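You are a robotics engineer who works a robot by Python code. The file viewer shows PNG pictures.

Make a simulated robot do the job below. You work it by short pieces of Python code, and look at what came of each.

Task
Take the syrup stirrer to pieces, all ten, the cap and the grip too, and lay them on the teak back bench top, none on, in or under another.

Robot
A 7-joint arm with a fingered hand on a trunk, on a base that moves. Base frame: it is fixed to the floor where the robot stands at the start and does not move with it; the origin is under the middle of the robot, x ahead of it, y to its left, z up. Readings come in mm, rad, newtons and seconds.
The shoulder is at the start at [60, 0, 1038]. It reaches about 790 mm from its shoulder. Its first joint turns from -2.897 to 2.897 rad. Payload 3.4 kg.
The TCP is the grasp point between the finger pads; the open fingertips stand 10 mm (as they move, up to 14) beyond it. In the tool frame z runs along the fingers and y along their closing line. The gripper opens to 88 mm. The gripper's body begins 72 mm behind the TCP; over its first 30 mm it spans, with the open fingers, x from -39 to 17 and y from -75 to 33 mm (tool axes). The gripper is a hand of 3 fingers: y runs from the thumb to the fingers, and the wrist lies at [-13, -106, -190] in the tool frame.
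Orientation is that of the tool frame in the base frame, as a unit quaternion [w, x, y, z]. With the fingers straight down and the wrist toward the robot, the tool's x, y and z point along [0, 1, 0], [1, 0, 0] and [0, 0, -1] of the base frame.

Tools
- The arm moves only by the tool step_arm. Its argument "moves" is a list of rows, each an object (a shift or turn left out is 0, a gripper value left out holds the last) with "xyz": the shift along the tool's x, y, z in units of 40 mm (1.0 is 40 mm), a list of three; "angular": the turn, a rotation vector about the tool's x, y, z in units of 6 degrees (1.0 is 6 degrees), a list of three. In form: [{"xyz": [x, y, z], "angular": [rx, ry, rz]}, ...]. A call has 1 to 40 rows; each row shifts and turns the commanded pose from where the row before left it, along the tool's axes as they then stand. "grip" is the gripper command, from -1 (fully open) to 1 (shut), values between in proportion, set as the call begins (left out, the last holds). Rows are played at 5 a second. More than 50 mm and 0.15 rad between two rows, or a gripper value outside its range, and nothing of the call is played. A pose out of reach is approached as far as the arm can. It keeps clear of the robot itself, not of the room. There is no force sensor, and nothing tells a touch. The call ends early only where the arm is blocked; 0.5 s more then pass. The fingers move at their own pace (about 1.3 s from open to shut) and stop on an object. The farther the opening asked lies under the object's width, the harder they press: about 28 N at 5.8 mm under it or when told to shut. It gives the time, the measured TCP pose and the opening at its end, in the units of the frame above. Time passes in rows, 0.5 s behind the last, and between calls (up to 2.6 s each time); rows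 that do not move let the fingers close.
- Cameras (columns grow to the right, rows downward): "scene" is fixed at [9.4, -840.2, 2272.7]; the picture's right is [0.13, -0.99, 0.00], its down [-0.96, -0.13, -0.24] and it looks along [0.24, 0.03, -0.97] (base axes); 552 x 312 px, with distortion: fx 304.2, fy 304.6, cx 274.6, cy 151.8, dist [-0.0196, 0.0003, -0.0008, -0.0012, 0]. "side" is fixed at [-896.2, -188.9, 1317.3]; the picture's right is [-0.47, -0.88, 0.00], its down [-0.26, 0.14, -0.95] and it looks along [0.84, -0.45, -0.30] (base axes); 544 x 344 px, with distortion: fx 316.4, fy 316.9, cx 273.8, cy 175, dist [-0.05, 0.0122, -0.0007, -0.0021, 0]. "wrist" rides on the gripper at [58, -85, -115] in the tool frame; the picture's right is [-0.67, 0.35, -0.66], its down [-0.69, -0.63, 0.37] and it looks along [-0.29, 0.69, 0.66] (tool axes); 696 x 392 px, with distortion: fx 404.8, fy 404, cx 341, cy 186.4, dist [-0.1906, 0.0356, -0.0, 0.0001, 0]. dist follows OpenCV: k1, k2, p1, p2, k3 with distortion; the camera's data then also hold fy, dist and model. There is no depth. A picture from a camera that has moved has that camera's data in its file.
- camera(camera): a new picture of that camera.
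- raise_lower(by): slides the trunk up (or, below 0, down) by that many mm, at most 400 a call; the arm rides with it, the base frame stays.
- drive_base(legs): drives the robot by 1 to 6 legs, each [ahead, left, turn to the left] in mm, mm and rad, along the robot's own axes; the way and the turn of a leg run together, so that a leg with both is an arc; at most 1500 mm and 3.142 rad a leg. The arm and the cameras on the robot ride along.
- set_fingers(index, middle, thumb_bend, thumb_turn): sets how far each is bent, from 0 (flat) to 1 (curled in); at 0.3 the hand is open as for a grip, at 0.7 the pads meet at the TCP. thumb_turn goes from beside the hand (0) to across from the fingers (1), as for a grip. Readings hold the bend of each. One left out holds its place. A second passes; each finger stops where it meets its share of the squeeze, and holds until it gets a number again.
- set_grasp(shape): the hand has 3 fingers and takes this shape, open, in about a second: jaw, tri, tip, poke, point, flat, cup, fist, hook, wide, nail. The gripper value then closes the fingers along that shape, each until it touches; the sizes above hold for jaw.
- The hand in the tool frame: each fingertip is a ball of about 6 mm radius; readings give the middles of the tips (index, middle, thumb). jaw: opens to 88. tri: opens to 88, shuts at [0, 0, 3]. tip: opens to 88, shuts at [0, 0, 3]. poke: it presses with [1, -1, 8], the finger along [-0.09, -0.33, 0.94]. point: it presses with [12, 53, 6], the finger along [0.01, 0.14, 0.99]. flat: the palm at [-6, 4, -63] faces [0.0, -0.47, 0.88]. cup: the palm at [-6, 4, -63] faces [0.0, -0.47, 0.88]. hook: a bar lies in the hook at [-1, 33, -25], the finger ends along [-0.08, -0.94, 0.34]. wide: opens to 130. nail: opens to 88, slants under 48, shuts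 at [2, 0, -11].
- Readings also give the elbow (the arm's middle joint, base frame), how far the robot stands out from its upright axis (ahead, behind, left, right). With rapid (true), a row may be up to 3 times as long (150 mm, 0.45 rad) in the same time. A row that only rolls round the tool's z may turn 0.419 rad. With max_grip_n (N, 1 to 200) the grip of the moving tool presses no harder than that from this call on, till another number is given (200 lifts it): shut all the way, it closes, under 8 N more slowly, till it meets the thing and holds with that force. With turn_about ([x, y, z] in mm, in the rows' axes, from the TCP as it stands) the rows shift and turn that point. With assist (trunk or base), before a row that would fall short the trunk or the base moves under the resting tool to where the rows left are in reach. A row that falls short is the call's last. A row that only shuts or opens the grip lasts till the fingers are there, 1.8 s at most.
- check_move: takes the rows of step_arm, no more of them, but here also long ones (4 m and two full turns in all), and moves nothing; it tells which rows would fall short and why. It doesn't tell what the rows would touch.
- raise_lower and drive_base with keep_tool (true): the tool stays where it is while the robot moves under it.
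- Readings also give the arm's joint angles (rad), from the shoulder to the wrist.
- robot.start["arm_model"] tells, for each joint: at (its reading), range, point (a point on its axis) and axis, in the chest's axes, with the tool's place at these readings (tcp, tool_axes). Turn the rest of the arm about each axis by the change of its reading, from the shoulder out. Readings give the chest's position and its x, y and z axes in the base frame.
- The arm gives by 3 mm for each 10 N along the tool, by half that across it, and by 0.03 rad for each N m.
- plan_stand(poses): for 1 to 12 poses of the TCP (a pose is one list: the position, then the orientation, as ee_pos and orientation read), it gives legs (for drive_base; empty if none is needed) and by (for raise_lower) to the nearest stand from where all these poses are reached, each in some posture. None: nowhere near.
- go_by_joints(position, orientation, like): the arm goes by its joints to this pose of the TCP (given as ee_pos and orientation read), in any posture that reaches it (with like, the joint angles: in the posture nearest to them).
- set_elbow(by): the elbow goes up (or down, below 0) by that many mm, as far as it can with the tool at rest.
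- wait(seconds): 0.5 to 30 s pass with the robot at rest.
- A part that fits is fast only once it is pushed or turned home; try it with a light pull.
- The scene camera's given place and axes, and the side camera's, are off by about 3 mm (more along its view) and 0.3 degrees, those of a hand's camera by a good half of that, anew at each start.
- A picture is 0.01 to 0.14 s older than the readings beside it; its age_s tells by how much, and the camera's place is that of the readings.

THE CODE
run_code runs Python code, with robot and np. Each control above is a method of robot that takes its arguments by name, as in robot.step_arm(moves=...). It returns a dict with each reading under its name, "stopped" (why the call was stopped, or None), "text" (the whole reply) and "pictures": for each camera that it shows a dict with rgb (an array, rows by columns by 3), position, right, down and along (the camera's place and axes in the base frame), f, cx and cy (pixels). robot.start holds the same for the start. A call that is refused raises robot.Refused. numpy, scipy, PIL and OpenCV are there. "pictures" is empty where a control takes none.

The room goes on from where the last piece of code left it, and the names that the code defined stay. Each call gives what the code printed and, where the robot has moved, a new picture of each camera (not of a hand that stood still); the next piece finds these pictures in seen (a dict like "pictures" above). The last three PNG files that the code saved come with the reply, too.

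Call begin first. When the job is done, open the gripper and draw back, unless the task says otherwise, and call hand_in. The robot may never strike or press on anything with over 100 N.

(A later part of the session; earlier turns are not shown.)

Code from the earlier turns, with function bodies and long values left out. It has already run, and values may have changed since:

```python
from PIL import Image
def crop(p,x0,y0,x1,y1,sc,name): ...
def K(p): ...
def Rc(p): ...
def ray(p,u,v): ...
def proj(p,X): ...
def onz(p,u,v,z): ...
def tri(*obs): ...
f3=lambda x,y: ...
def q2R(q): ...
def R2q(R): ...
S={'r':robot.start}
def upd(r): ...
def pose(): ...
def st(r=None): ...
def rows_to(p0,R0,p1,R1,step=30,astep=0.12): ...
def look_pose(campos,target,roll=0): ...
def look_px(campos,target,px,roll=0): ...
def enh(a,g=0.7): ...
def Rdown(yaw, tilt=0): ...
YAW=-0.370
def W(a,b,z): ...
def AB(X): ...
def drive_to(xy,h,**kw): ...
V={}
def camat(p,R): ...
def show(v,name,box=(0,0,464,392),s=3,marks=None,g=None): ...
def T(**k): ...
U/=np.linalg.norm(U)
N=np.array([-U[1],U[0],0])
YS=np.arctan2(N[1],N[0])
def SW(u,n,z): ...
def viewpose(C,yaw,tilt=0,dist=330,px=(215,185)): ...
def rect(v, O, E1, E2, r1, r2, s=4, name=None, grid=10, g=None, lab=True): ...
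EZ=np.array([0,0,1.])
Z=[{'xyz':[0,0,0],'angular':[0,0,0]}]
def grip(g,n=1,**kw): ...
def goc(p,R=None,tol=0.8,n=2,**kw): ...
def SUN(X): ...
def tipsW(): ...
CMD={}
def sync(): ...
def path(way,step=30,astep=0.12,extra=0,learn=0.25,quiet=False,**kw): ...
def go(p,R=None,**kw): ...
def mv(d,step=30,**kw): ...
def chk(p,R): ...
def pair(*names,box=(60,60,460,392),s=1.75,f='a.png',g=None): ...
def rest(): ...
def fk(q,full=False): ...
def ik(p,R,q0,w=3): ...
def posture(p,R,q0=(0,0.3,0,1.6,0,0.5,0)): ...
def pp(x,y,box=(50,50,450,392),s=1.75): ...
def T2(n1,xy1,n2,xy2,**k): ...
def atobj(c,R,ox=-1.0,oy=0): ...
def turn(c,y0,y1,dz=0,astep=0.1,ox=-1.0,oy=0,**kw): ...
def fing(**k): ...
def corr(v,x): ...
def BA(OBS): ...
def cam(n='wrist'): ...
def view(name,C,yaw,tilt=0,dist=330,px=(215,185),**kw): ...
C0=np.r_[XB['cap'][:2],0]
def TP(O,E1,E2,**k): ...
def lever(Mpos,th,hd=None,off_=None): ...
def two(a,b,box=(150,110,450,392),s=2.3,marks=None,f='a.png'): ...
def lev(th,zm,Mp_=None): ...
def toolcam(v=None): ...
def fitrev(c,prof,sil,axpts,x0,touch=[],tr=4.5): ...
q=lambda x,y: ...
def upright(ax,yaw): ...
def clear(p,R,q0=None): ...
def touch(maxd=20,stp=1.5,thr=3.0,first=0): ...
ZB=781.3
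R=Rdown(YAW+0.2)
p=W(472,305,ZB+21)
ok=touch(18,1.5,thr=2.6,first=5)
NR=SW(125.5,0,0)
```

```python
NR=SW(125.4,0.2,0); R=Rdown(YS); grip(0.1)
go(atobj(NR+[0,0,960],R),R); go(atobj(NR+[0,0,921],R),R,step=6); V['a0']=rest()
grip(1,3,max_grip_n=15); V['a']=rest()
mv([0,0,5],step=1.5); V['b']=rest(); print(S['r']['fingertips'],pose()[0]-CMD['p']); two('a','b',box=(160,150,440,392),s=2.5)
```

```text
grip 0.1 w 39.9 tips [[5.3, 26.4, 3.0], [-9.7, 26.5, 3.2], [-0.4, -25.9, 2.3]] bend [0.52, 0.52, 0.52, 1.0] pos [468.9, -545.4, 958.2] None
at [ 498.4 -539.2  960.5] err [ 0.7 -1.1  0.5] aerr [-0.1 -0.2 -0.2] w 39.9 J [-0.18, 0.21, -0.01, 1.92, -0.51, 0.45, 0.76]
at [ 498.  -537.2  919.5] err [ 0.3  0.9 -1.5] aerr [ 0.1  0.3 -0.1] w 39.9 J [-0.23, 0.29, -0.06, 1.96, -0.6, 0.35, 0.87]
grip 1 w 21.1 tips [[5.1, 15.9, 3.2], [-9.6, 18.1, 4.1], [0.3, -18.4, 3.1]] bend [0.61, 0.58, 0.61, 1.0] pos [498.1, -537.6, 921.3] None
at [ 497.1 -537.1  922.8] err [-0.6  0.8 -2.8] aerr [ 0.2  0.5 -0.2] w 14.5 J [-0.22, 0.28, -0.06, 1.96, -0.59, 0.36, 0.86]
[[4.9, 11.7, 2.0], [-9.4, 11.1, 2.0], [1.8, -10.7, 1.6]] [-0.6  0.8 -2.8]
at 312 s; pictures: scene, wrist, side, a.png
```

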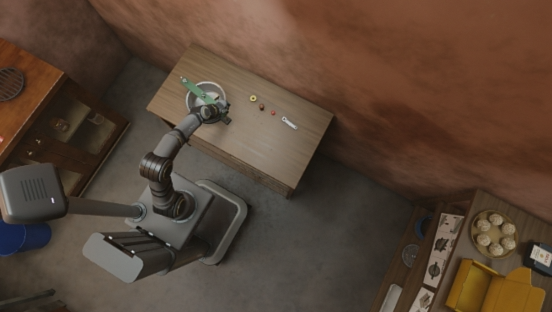

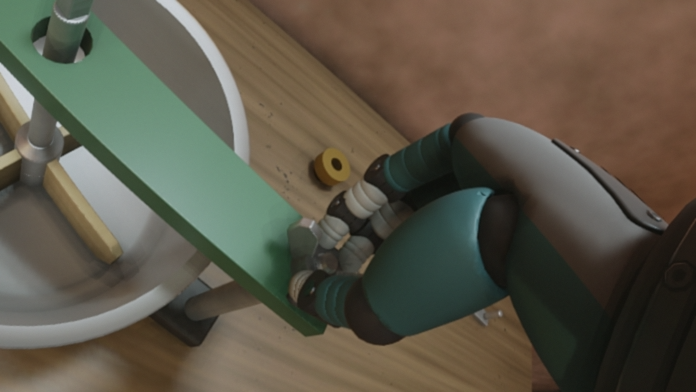

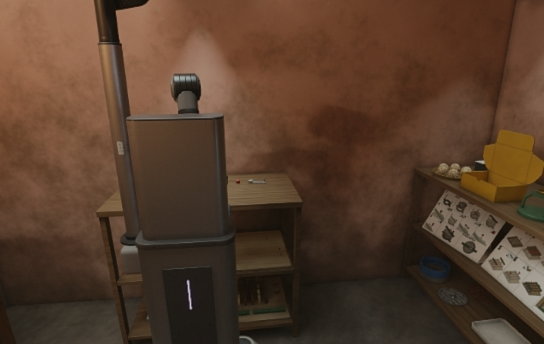

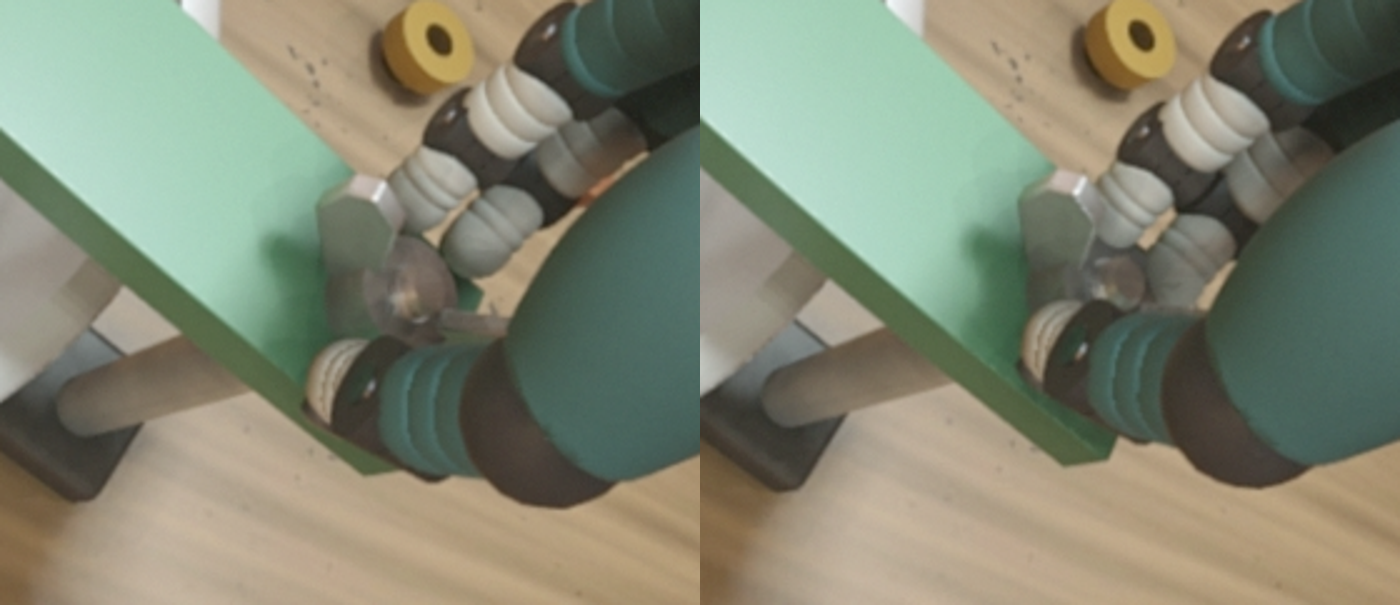

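```python
grip(1,2); V['a']=rest(); print(pose()[0]-CMD['p'])
mv([0,0,4],step=1.5); V['b']=rest(); print(S['r']['fingertips'],pose()[0]-CMD['p']); two('a','b',box=(140,150,420,392),s=2.5,marks=[SW(142.5,-17.5,911),SW(142.5,-17.5,899),SW(142,-18,791),SW(60,-17.5,911)])
```

```text
grip 1 w 14.2 tips [[4.9, 11.7, 2.0], [-9.4, 11.1, 2.0], [0.9, -10.8, 2.8]] bend [0.66, 0.67, 0.64, 1.0] pos [497.1, -537.1, 922.9] None
[-0.6  0.9 -2.7]
at [ 496.1 -536.9  924.6] err [-1.6  1.  -5. ] aerr [ 0.3  0.6 -0.3] w 13.4 J [-0.22, 0.28, -0.05, 1.95, -0.58, 0.36, 0.85]
[[4.4, 9.2, 0.7], [-9.9, 9.5, 0.7], [-0.6, -6.1, 0.1]] [-0.5  0.5 -1.2]
at 315 s; pictures: scene, wrist, side, a.png
```

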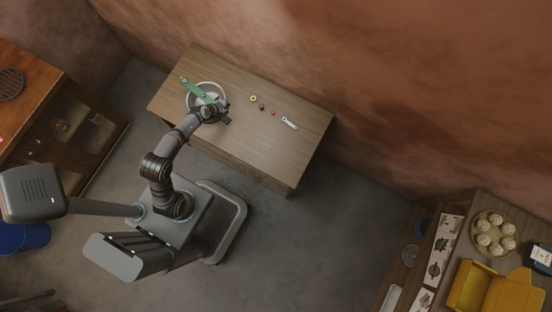

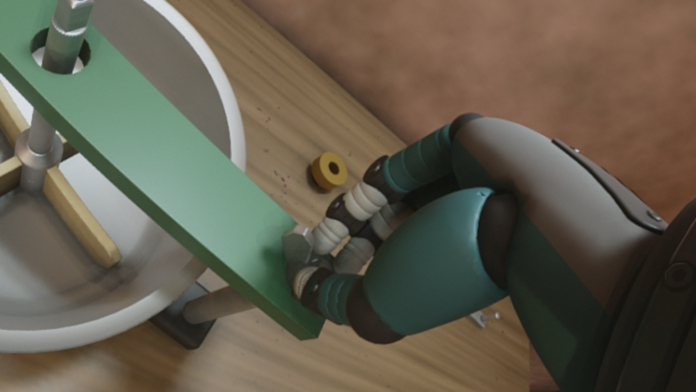

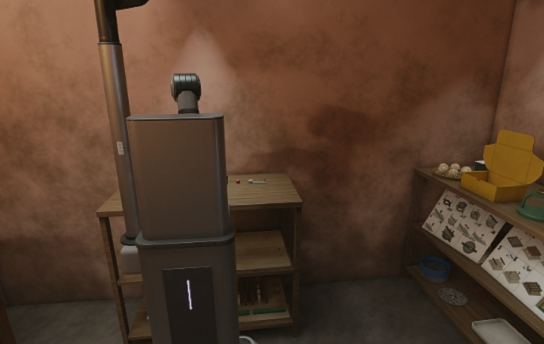

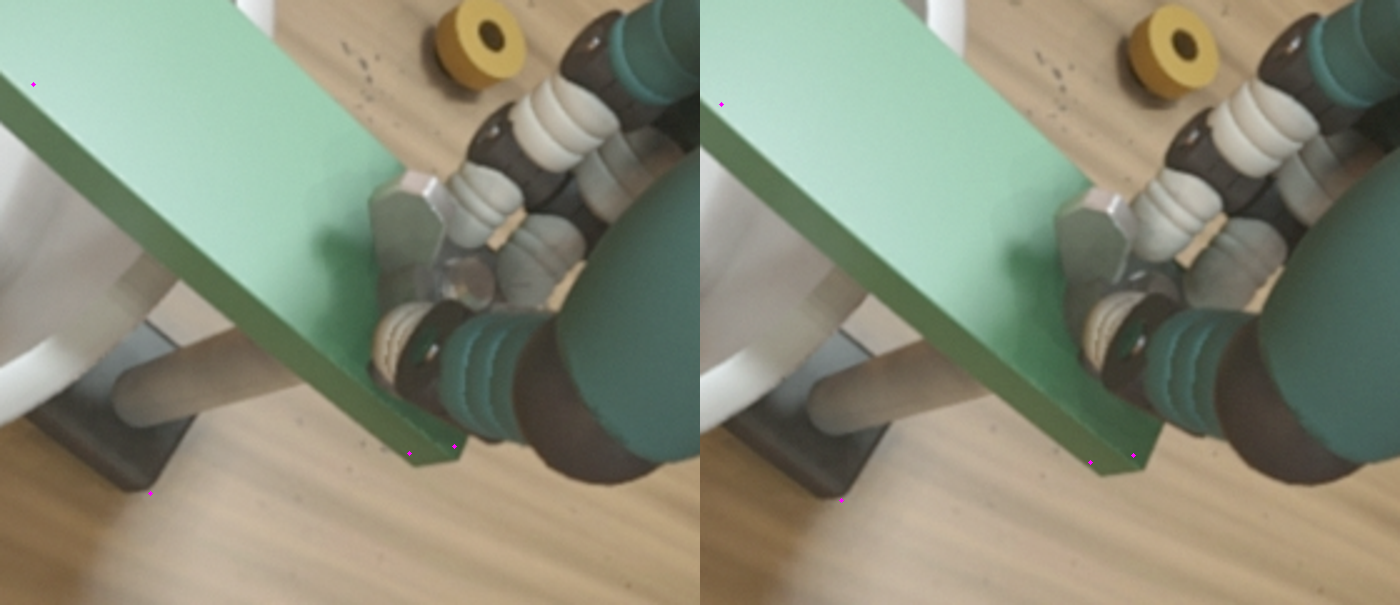

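```python
grip(0.15,1); go(atobj(NR+[0,0,922.7],R),R,step=3)
for dy in(-1.57,1.65): print(chk(atobj(NR+[0,0,922.7],Rdown(YS+dy)),Rdown(YS+dy)).split('\n')[0])
grip(1,3,max_grip_n=18); V['a']=rest()
turn(NR+[0,0,922.7],YS,YS+0.7,astep=0.07,learn=0); V['b']=rest(); print(S['r']['fingertips']); two('a','b',box=(140,150,420,392),s=2.5,marks=[SW(142.5,-17.5,911),SW(142.5,-17.5,899),SW(142,-18,791),SW(60,-17.5,911)])
```

```text
grip 0.15 w 36.3 tips [[5.2, 24.1, 4.1], [-8.7, 23.8, 3.5], [-0.1, -25.9, 2.9]] bend [0.53, 0.53, 0.53, 1.0] pos [497.0, -538.8, 927.8] None
at [ 498.7 -538.7  921.7] err [ 1.  -0.6 -1. ] aerr [ 0.2  0.4 -0.1] w 36.3 J [-0.22, 0.29, -0.06, 1.95, -0.59, 0.35, 0.86]
every row is in reach
every row is in reach
grip 1 w 16.1 tips [[5.6, 14.1, 3.5], [-10.2, 16.9, 4.3], [-0.3, -15.4, 0.9]] bend [0.61, 0.6, 0.62, 1.0] pos [499.7, -538.9, 921.4] None
at [ 498.3 -541.8  923. ] err [ 1.3 -3.8  0.3] aerr [-0.1 -0.3 -0.2] w 8.7 J [0.75, 0.46, 0.84, 1.89, -0.01, 0.36, -0.56]
[[5.9, 8.9, 4.4], [-9.2, 6.1, 1.1], [-4.1, -5.7, -0.2]]
at 322 s; pictures: scene, wrist, side, a.png
```

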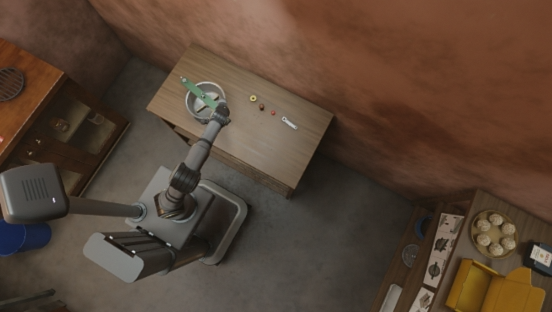

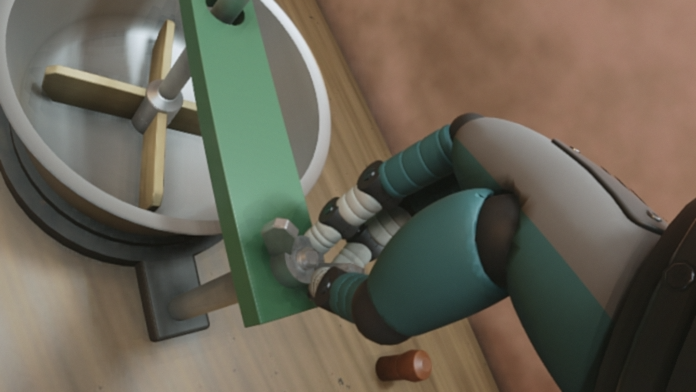

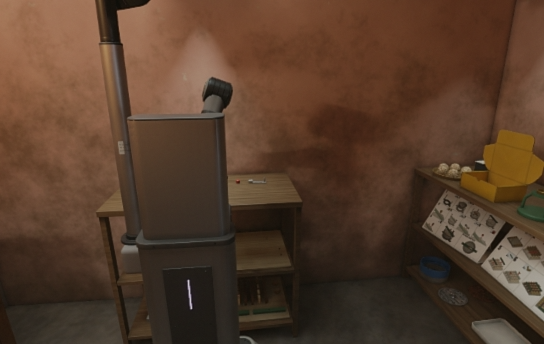

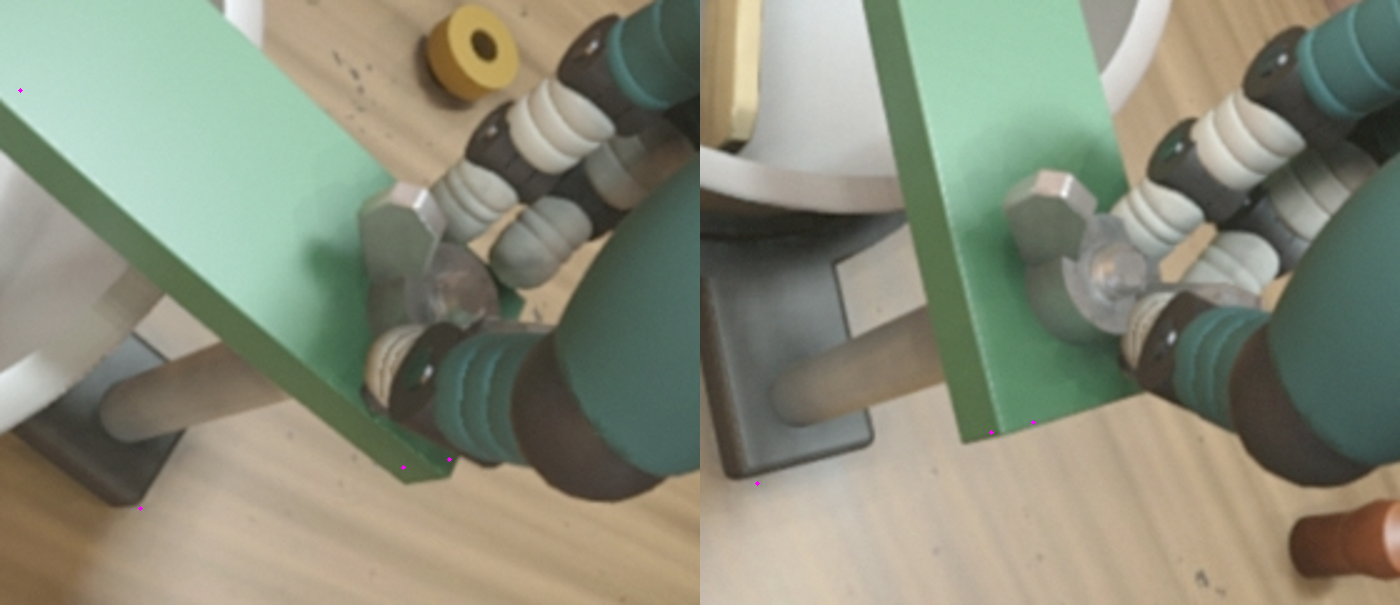

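```python
grip(0.1,2); mv([0,0,40],step=10); V['a']=rest()
Image.fromarray(rect(V['a'],C0+[0,0,920],U,N,(90,165),(-30,30),8)).save('a.png')
for dz in (0,100,200,300):
    qq=np.array([0,0.3,0,1.6,0,0.5,0]); qq,_=ik(NR+[0,0,923+dz],Rdown(YS+0.2),qq); Q=[]
    for sg in(1,-1):
        q1=qq.copy(); L=[]
        for k in range(9):
            q1,e=ik(NR+[0,0,923+dz],Rdown(YS+0.2+sg*0.2*k),q1); L.append(q1)
        Q=(L[::-1]+Q) if sg<0 else L
    Q=np.array(Q); print(dz,np.round(np.abs(np.diff(Q,axis=0)).max(0)/0.2,1),np.round(Q[0],1),np.round(Q[9],1),np.round(Q[-1],1))
```

```text
grip 0.1 w 39.7 tips [[4.8, 25.8, 2.6], [-9.2, 24.8, 3.2], [-1.2, -26.6, 1.7]] bend [0.52, 0.53, 0.51, 1.0] pos [496.1, -538.3, 920.5] None
at [ 497.2 -537.9  961.8] err [ 0.2  0.1 -0.9] aerr [ 0.2 -0.2  0. ] w 39.7 J [0.8, 0.38, 0.91, 1.85, 0.04, 0.47, -0.56]
0 [1.9 0.4 1.8 0.7 1.3 0.8 2.5] [-0.8  0.8 -0.7  1.3 -0.2  1.3  1.9] [-0.2  0.3 -0.1  2.  -0.1  0.3  0.2] [ 0.6  0.8  0.8  1.3  0.1  1.2 -1.7]
100 [0.5 0.5 0.3 0.7 1.4 0.8 2.2] [-0.4  0.6 -0.2  1.2 -0.5  1.6  1.9] [-0.1  0.1  0.   1.8 -0.1  0.6  0.2] [ 0.3  0.6  0.3  1.1  0.5  1.5 -1.7]
200 [0.3 0.7 0.2 1.1 1.  0.9 1.7] [-0.4  0.7 -0.1  0.7 -0.6  1.9  1.7] [-0.1  0.1  0.   1.6 -0.1  0.9  0.1] [ 0.2  0.7  0.2  0.7  0.5  1.8 -1.5]
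300 [0.8 1.1 2.8 1.7 1.9 1.  1.3] [-0.6  0.7 -1.   0.5 -0.   2.   1.4] [-0.1  0.2  0.   1.1 -0.1  1.2  0.1] [ 0.2  0.8  0.6  0.3  0.2  2.  -1.3]
at 325 s; pictures: scene, wrist, side, a.png
```

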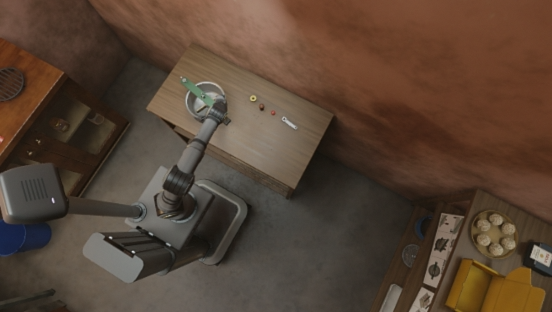

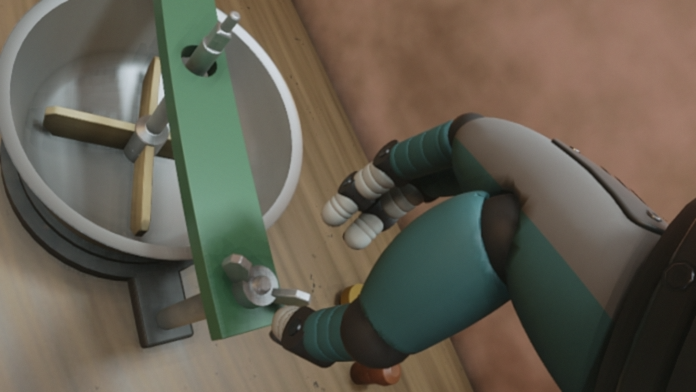

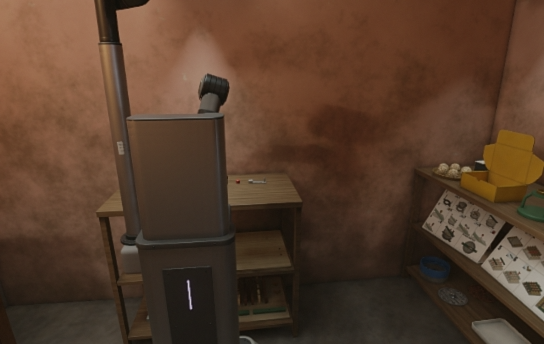

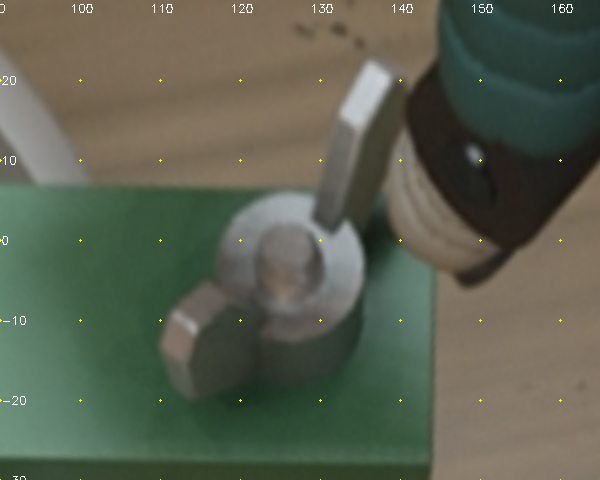

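```python
go(W(440,60,1200),Rdown(YAW),step=30)
upd(robot.raise_lower(by=-120)); st(); sync()
posture(W(440,60,1090),Rdown(YAW),(0,0,0,1.7,0,0.9,0))
view('t1',NR+[0,0,922],YS+0.7,-0.1,180,(235,225)); view('t2',NR+[0,0,922],YS-0.6,-0.1,180,(235,225))
Image.fromarray(np.hstack([rect(V[n],C0+[0,0,920],U,N,(90,165),(-30,30),8) for n in('t1','t2')])).save('a.png')
```

```text
at [ 414.3 -532.2 1199.6] err [-0.5 -1.3 -0.4] aerr [-0.1  0.1 -0.1] w 39.7 J [1.05, -0.31, 0.84, 1.57, 0.36, 1.15, -0.2]
t 329.5 pos [413.8, -532.4, 1080.9] q [0.0, 0.825, 0.566, -0.002] w 39.7 J [1.075, -0.325, 0.853, 1.567, 0.375, 1.152, -0.213] base [-15.4, -395.0, -0.377] trunk [-391.0, 199.0] stopped None
[-0.02, -0.17, 0.04, 1.53, -0.02, 1.14, 0.05] 0.02199125617278629
t 331.6 pos [415.8, -530.4, 1090.4] q [0.0, 0.825, 0.566, 0.002] w 39.7 J [-0.012, -0.171, 0.04, 1.531, -0.021, 1.134, 0.051] base [-15.4, -395.0, -0.377] trunk [-391.0, 199.0] stopped None
at [ 496.7 -567.5  957.7] err [ 0.6 -0.2 -0.7] aerr [-0.  -0.4  0.3] w 39.7 J [0.04, 0.26, -0.02, 1.44, 0.36, 1.0, -0.71]
at [ 469.2 -545.3  958.1] err [-0.3  0.3 -0.3] aerr [-0.3  0.2 -0.1] w 39.7 J [-0.34, 0.16, -0.12, 1.56, -0.48, 1.16, 1.14]
at 337 s; pictures: scene, wrist, side, a.png
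```

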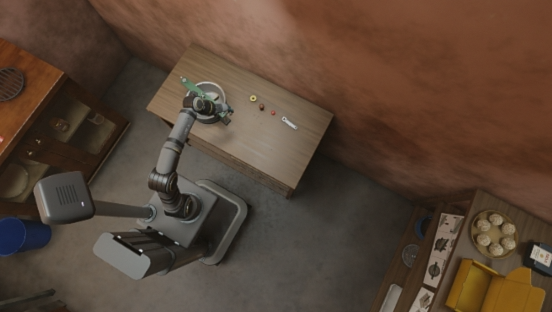

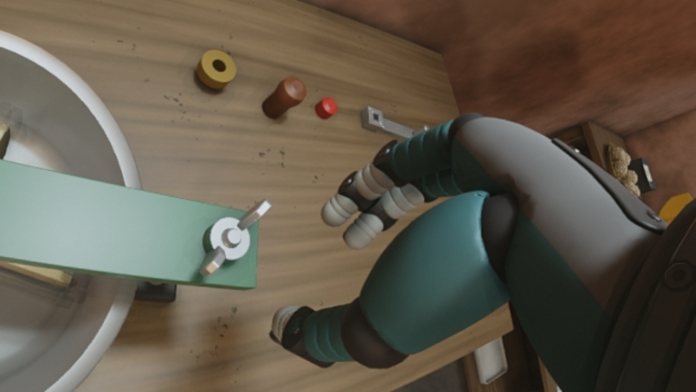

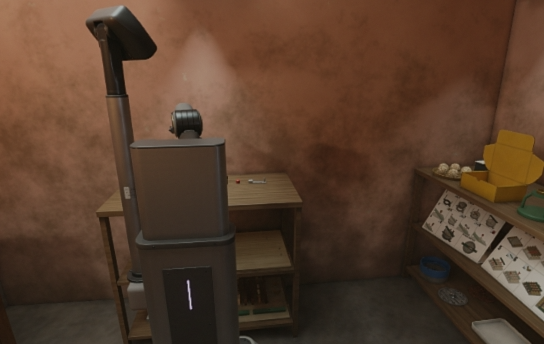

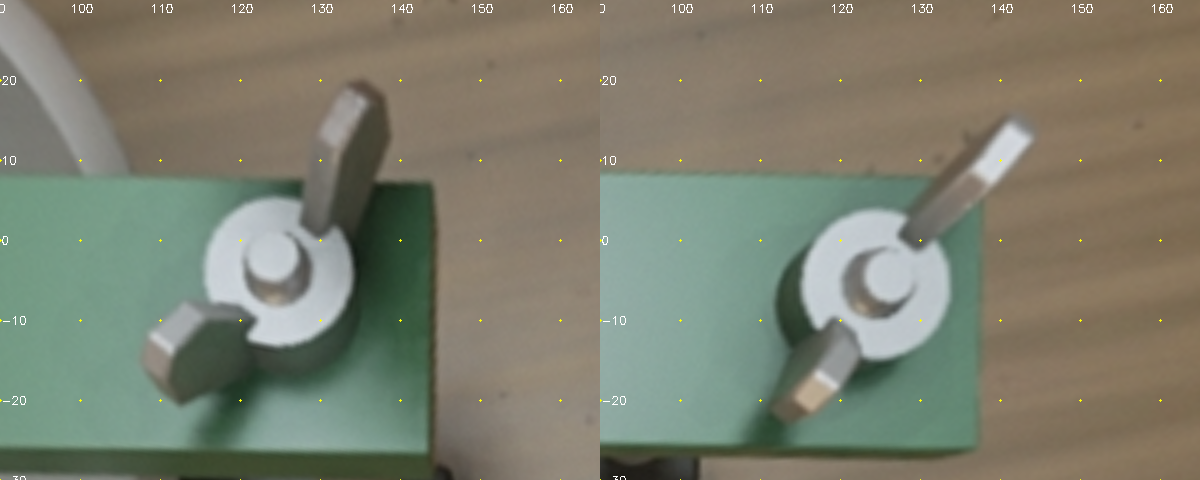

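```python
NR=SW(124.7,-4.8,0); y0=YS+0.89; R=Rdown(y0); grip(0.1)
go(atobj(NR+[0,0,955],R,-1.5),R); go(atobj(NR+[0,0,923.5],R,-1.5),R,step=6)
grip(1,4,max_grip_n=8); V['a']=rest()
turn(NR+[0,0,923.5],y0,YS+1.7,astep=0.06,learn=0,ox=-1.5); V['b']=rest(); print(S['r']['fingertips']); two('a','b',box=(180,170,420,392),s=2.5)
```

```text
grip 0.1 w 39.7 tips [[4.8, 25.8, 2.6], [-9.2, 24.8, 3.2], [-1.2, -26.6, 1.7]] bend [0.52, 0.53, 0.51, 1.0] pos [469.1, -545.3, 958.0] None
at [ 492.6 -534.8  955.1] err [-0.2 -0.5  0.1] aerr [ 0.  -0.2  0.1] w 39.7 J [-0.0, 0.18, -0.07, 1.57, 0.55, 0.96, -0.99]
at [ 492.5 -533.8  922.3] err [-0.3  0.5 -1.2] aerr [-0.1 -0.2 -0.3] w 39.7 J [0.0, 0.2, -0.06, 1.66, 0.59, 0.88, -1.05]
grip 1 w 12.1 tips [[4.3, 10.8, 2.5], [-9.2, 11.0, 3.8], [0.8, -12.3, 1.9]] bend [0.65, 0.65, 0.64, 1.0] pos [492.5, -533.0, 922.5] None
at [ 491.2 -534.9  924.3] err [-0.7  0.2  0.8] aerr [ 0.   0.  -0.2] w 12.2 J [0.14, 0.53, 0.05, 1.19, 0.62, 1.47, -1.69]
[[4.3, 10.8, 2.5], [-9.2, 11.0, 3.8], [0.0, -12.5, 1.3]]
at 349 s; pictures: scene, wrist, side, a.png
```

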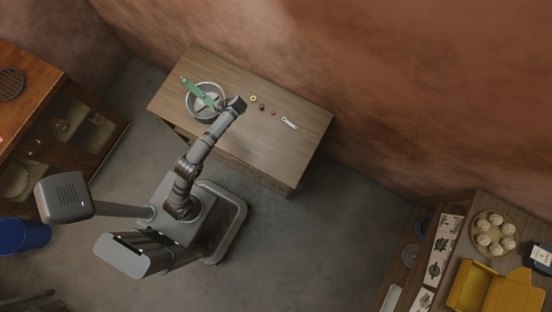

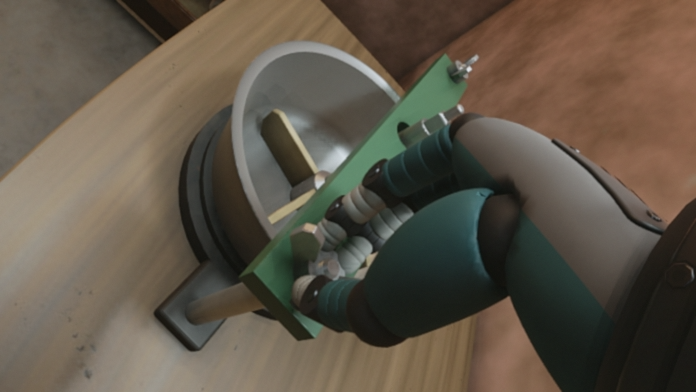

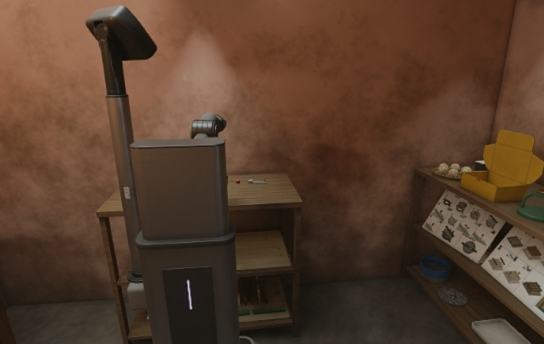

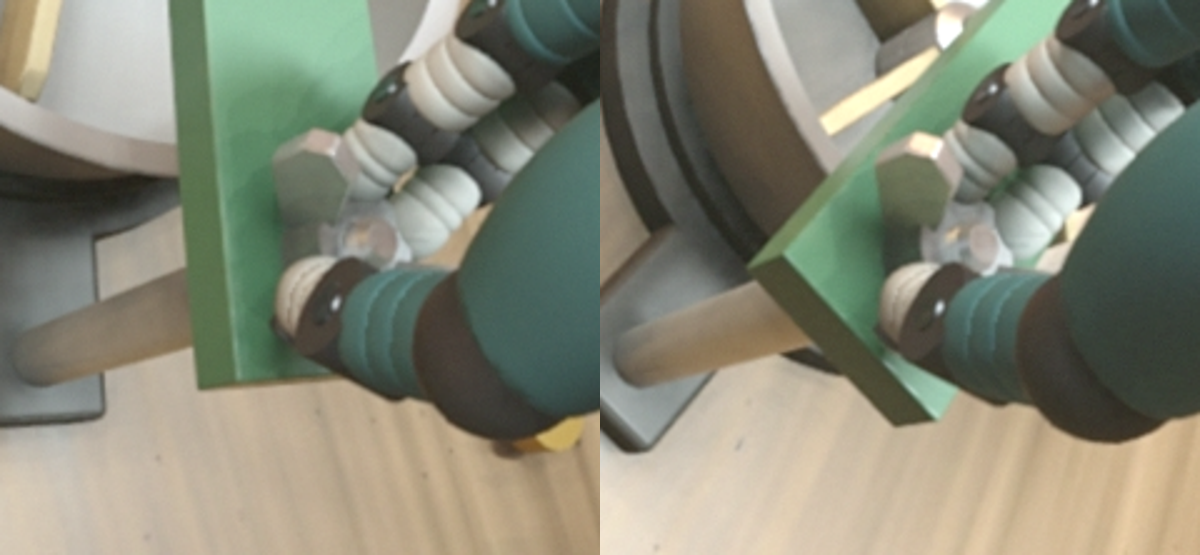

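```python
def stroke(c,z,ya,yb,dz=0.8,f=8):
    grip_q(0.1,1); mv([0,0,22],step=10,quiet=True)
    y=np.arctan2(CMD['R'][1,1],CMD['R'][0,1])
    turn(np.r_[c[:2],CMD['p'][2]],y,ya,astep=0.14,ox=-1.5,quiet=True)
    V['s0']=rest()
    R=Rdown(ya); go(atobj(np.r_[c[:2],z],R,-1.5),R,step=6,quiet=True)
    grip(1,4,max_grip_n=f); V['a']=cam()
    turn(np.r_[c[:2],z],ya,yb,dz=dz,astep=0.08,learn=0,ox=-1.5); V['b']=rest(); print(S['r']['fingertips'])
def grip_q(g,n=1,**kw): return upd(robot.step_arm(moves=Z*n,grip=g,**kw))
def three(*ns,box=(200,190,400,370),s=2.4,f='a.png'):
    Image.fromarray(np.hstack([show(V[n],None,box,s,g=0.8) for n in ns])).save(f)
stroke(NR,923.7,YS+1.7-np.pi,YS+1.7); three('s0','a','b')
```

```text
grip 1 w 11.6 tips [[4.5, 9.3, 2.7], [-10.3, 8.1, 3.9], [0.2, -15.3, 2.0]] bend [0.68, 0.68, 0.62, 1.0] pos [494.2, -536.7, 924.9] None
at [ 494.2 -533.6  924.6] err [2.3 1.5 0.1] aerr [-0.2 -0.2 -0.2] w 11.0 J [0.15, 0.53, 0.07, 1.18, 0.61, 1.47, -1.68]
[[5.0, 9.2, 3.0], [-9.2, 7.9, 3.0], [0.3, -12.8, 1.3]]
at 369 s; pictures: scene, wrist, side, a.png
```

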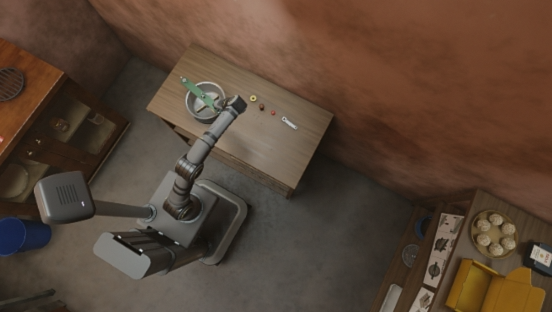

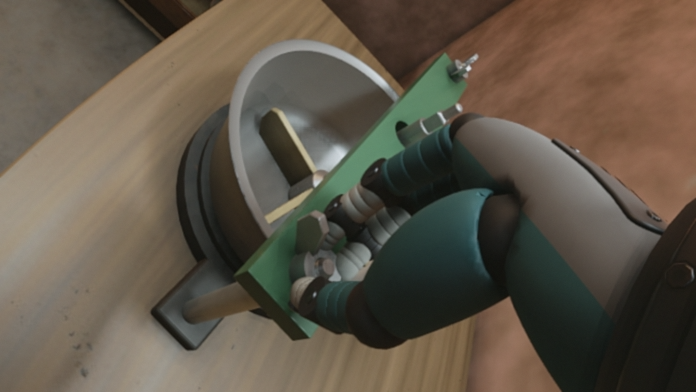

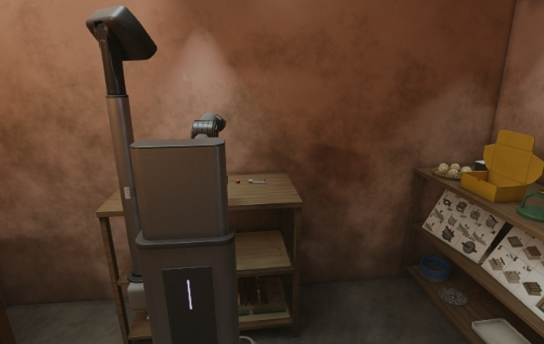

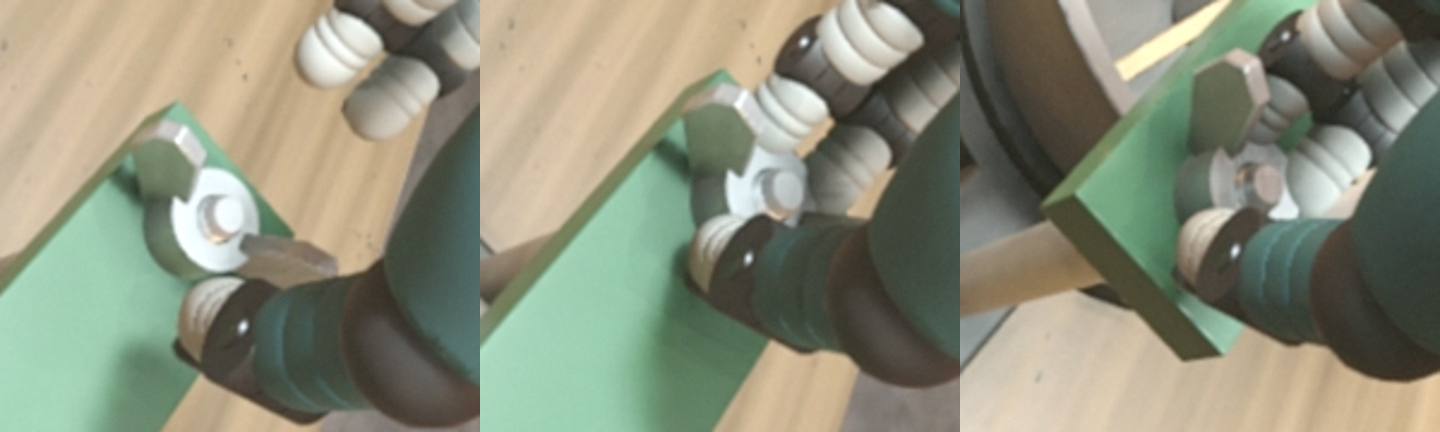

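```python
V['s0']=V['b']; mv([0,0,4],step=1.4); V['a']=rest(); print(pose()[0]-CMD['p'],S['r']['fingertips']); three('s0','a',s=3)
```

```text
at [ 493.9 -534.7  924.4] err [ 2.   0.4 -4.1] aerr [-0.2  0.   0. ] w 10.5 J [0.15, 0.53, 0.07, 1.18, 0.61, 1.48, -1.68]
[ 2.   0.4 -4. ] [[5.0, 9.2, 3.0], [-10.0, 8.1, 3.7], [0.3, -12.8, 1.3]]
at 371 s; pictures: scene, wrist, side, a.png
```

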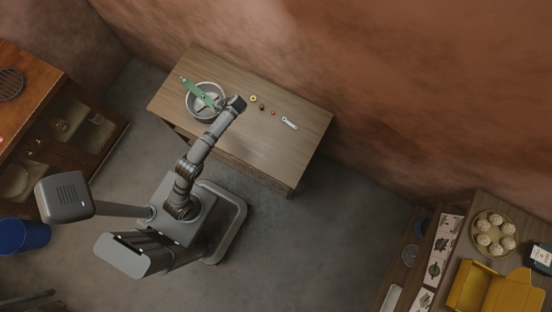

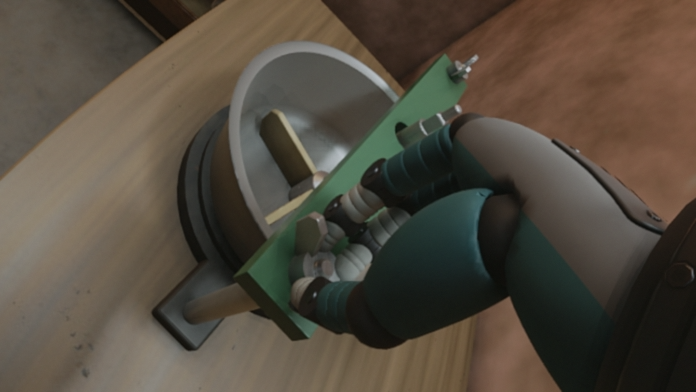

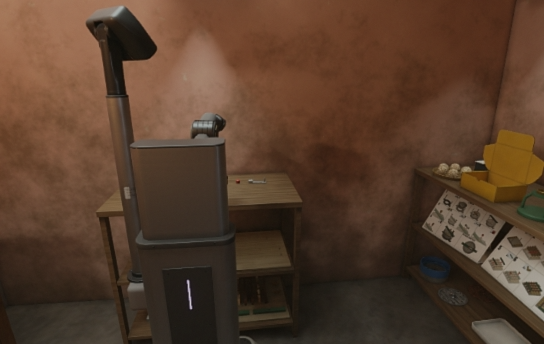

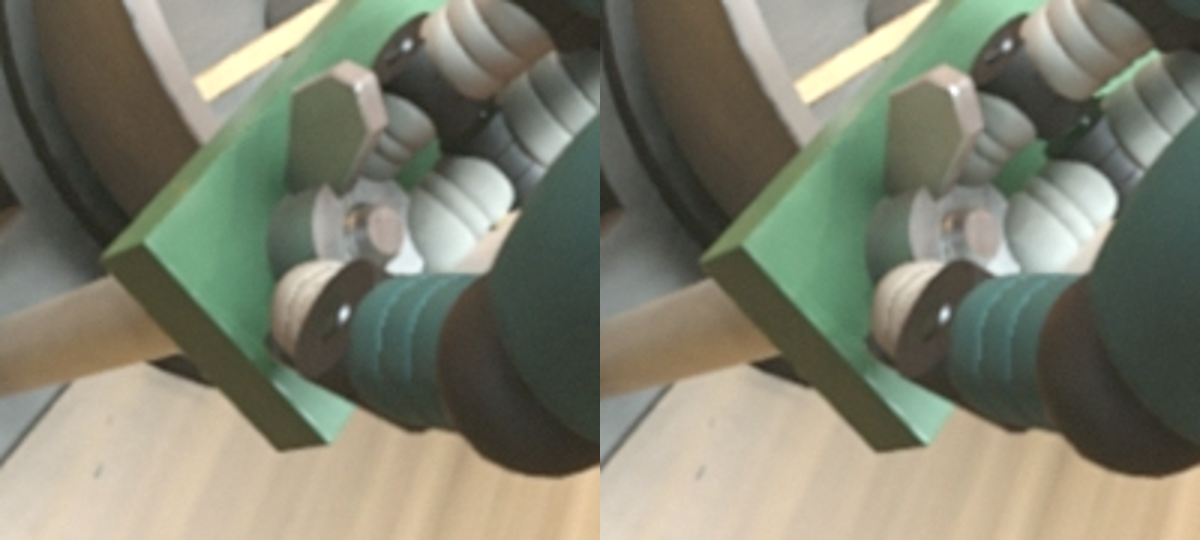

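```python
mv([0,0,-3.5],step=2,quiet=True)
H=[V['s0']]
stroke(NR,924.2,YS+1.7-np.pi-0.1,YS+1.7); three('s0','a','b')
mv([0,0,3],step=1.5); print(pose()[0]-CMD['p'])
```

```text
grip 1 w 11.2 tips [[4.9, 11.3, 3.1], [-9.5, 9.0, 3.5], [-0.4, -14.6, 3.0]] bend [0.66, 0.68, 0.64, 1.0] pos [494.5, -536.4, 922.9] None
at [ 493.5 -534.8  923.6] err [ 1.6  0.3 -1.4] aerr [0.1 0.1 0. ] w 9.1 J [0.2, 0.54, 0.14, 1.17, 0.58, 1.47, -1.66]
[[3.9, 11.2, 3.6], [-8.9, 9.3, 3.7], [-0.4, -12.5, 2.4]]
at [ 493.8 -534.8  925.6] err [ 1.9  0.3 -2.4] aerr [0.  0.2 0. ] w 8.6 J [0.2, 0.54, 0.14, 1.17, 0.57, 1.47, -1.66]
[ 1.9  0.3 -2.4]
at 394 s; pictures: scene, wrist, side, a.png
```

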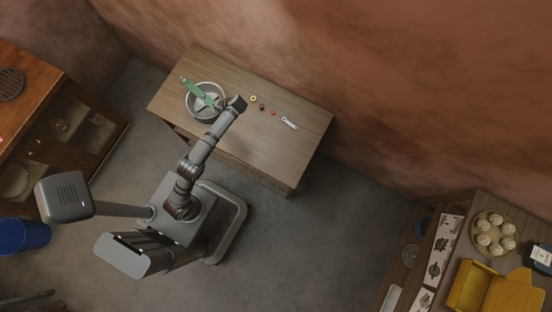

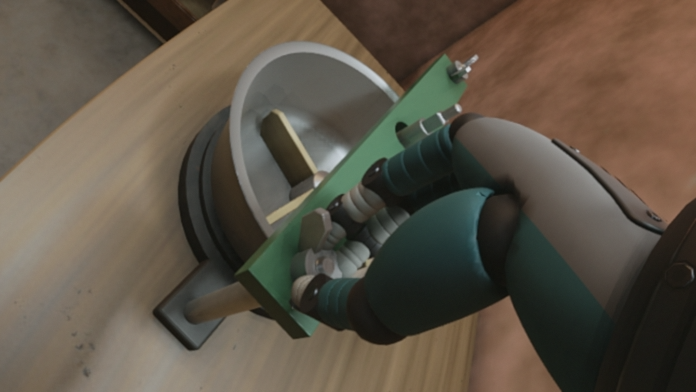

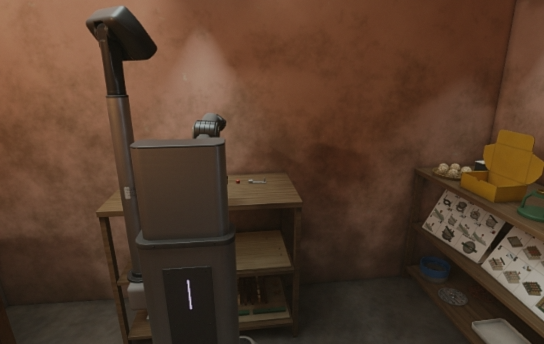

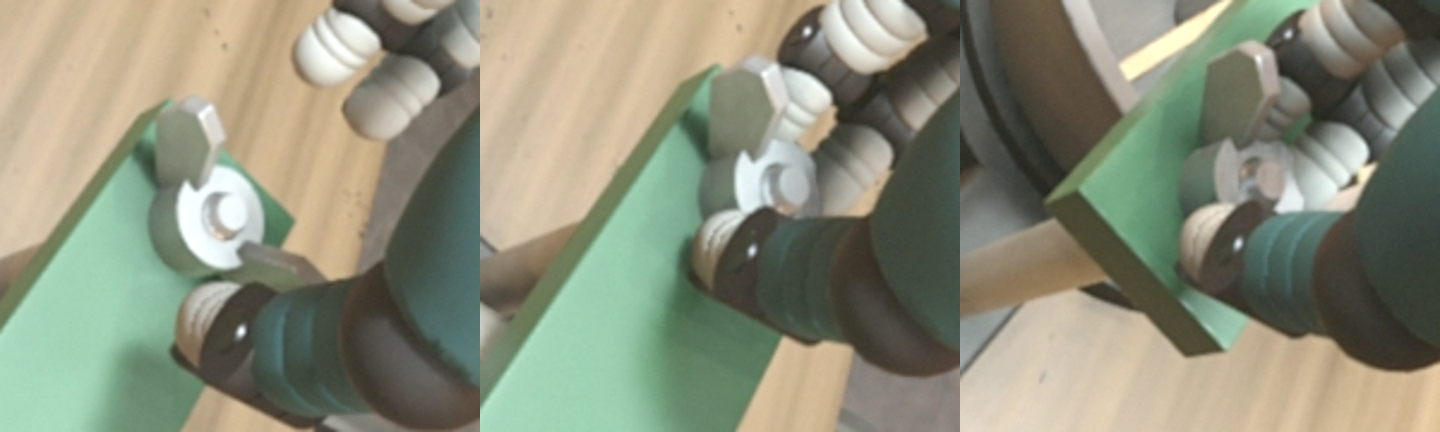

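```python
V['a']=rest(); mv([0,0,3],step=1.5); V['c']=rest(); print(pose()[0]-CMD['p'],S['r']['fingertips']); three('b','a','c',box=(250,195,370,315),s=4)
```

```text
at [ 494.  -533.4  925.8] err [ 2.1  1.7 -5.2] aerr [0.1 0.3 0.3] w 10.0 J [0.2, 0.55, 0.15, 1.16, 0.57, 1.48, -1.65]
[ 2.   1.7 -5.1] [[4.4, 11.4, 3.0], [-10.4, 9.2, 3.5], [-1.1, -13.0, 2.1]]
at 395 s; pictures: scene, wrist, side, a.png
```

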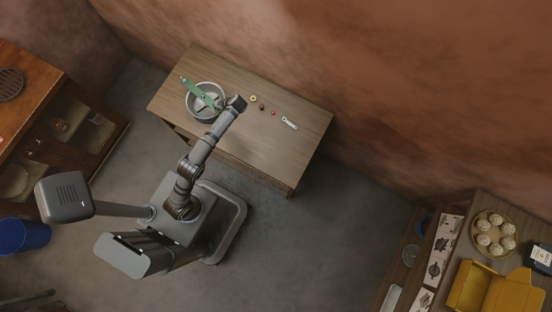

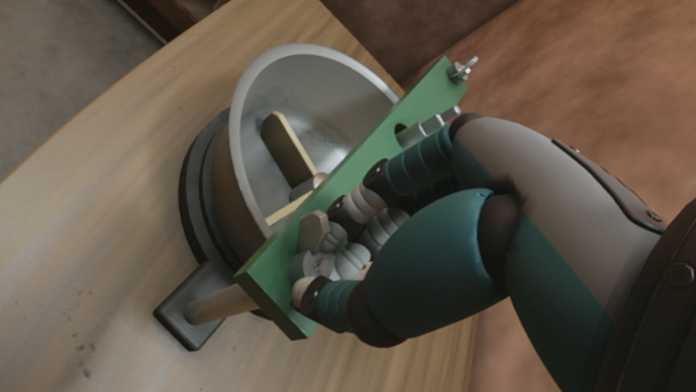

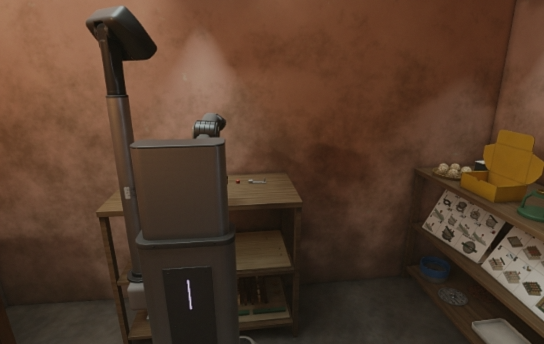

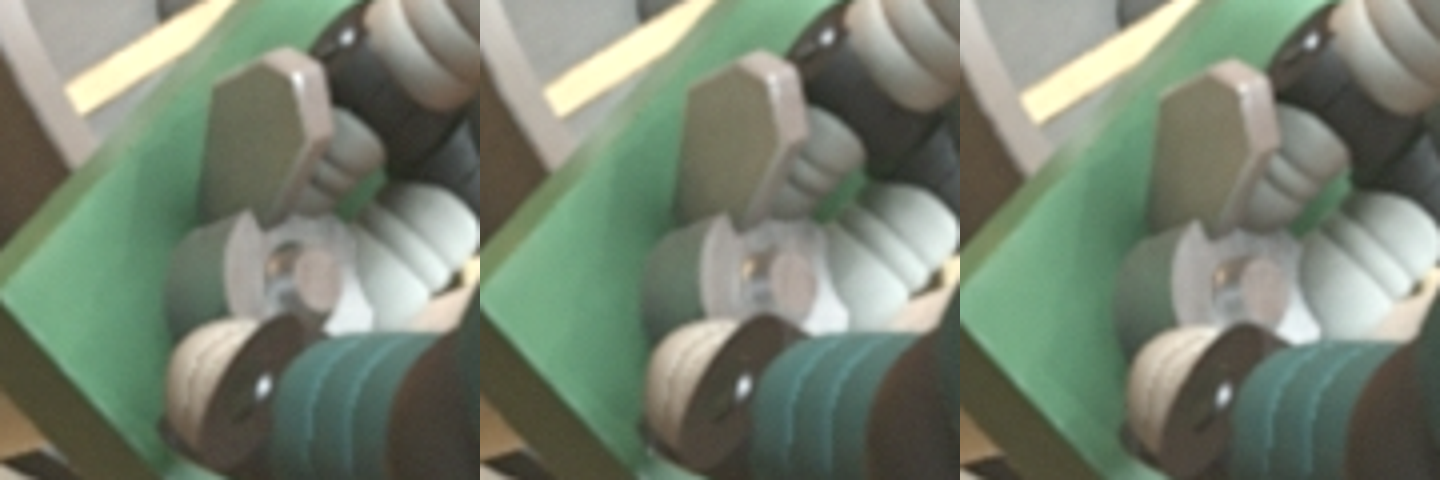

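```python
mv([0,0,-5.5],step=2,quiet=True); grip_q(0.1); mv([0,0,35],step=10,quiet=True)
turn(np.r_[NR[:2],CMD['p'][2]],YS+1.7,YS,astep=0.14,ox=-1.5,quiet=True)
p,R,o=viewpose(NR+[0,0,918],YS-0.1,0.62,215,(250,170)); print(AB(p),SUN(p+R@[5,26,3]),chk(p+[0,0,40],R))
go(p+[0,0,40],R); go(p,R,step=15); V['lowR']=rest()
rect(V['lowR'],C0+N*-4.8,U,EZ,(90,160),(895,945),10,'a.png',grid=5);
```

```text
[430.6  57.5 931.2] [150.8 -54.8 943.9] every row is in reach
fingertips at the last pose, as now bent (base frame): [[437.0, -531.0, 983.0], [430.0, -543.0, 983.0], [400.0, -508.0, 954.0]]
at [ 416.4 -520.4  970.9] err [ 0.5  0.9 -0.3] aerr [ 0.1 -0.   0.1] w 39.3 J [0.02, -0.48, 0.35, 2.46, -1.57, 0.48, 1.93]
at [ 415.6 -519.6  931.4] err [-0.3  1.7  0.2] aerr [ 0.1 -0.   0.1] w 39.3 J [0.03, -0.39, 0.39, 2.54, -1.83, 0.55, 2.24]
at 406 s; pictures: scene, wrist, side, a.png
```

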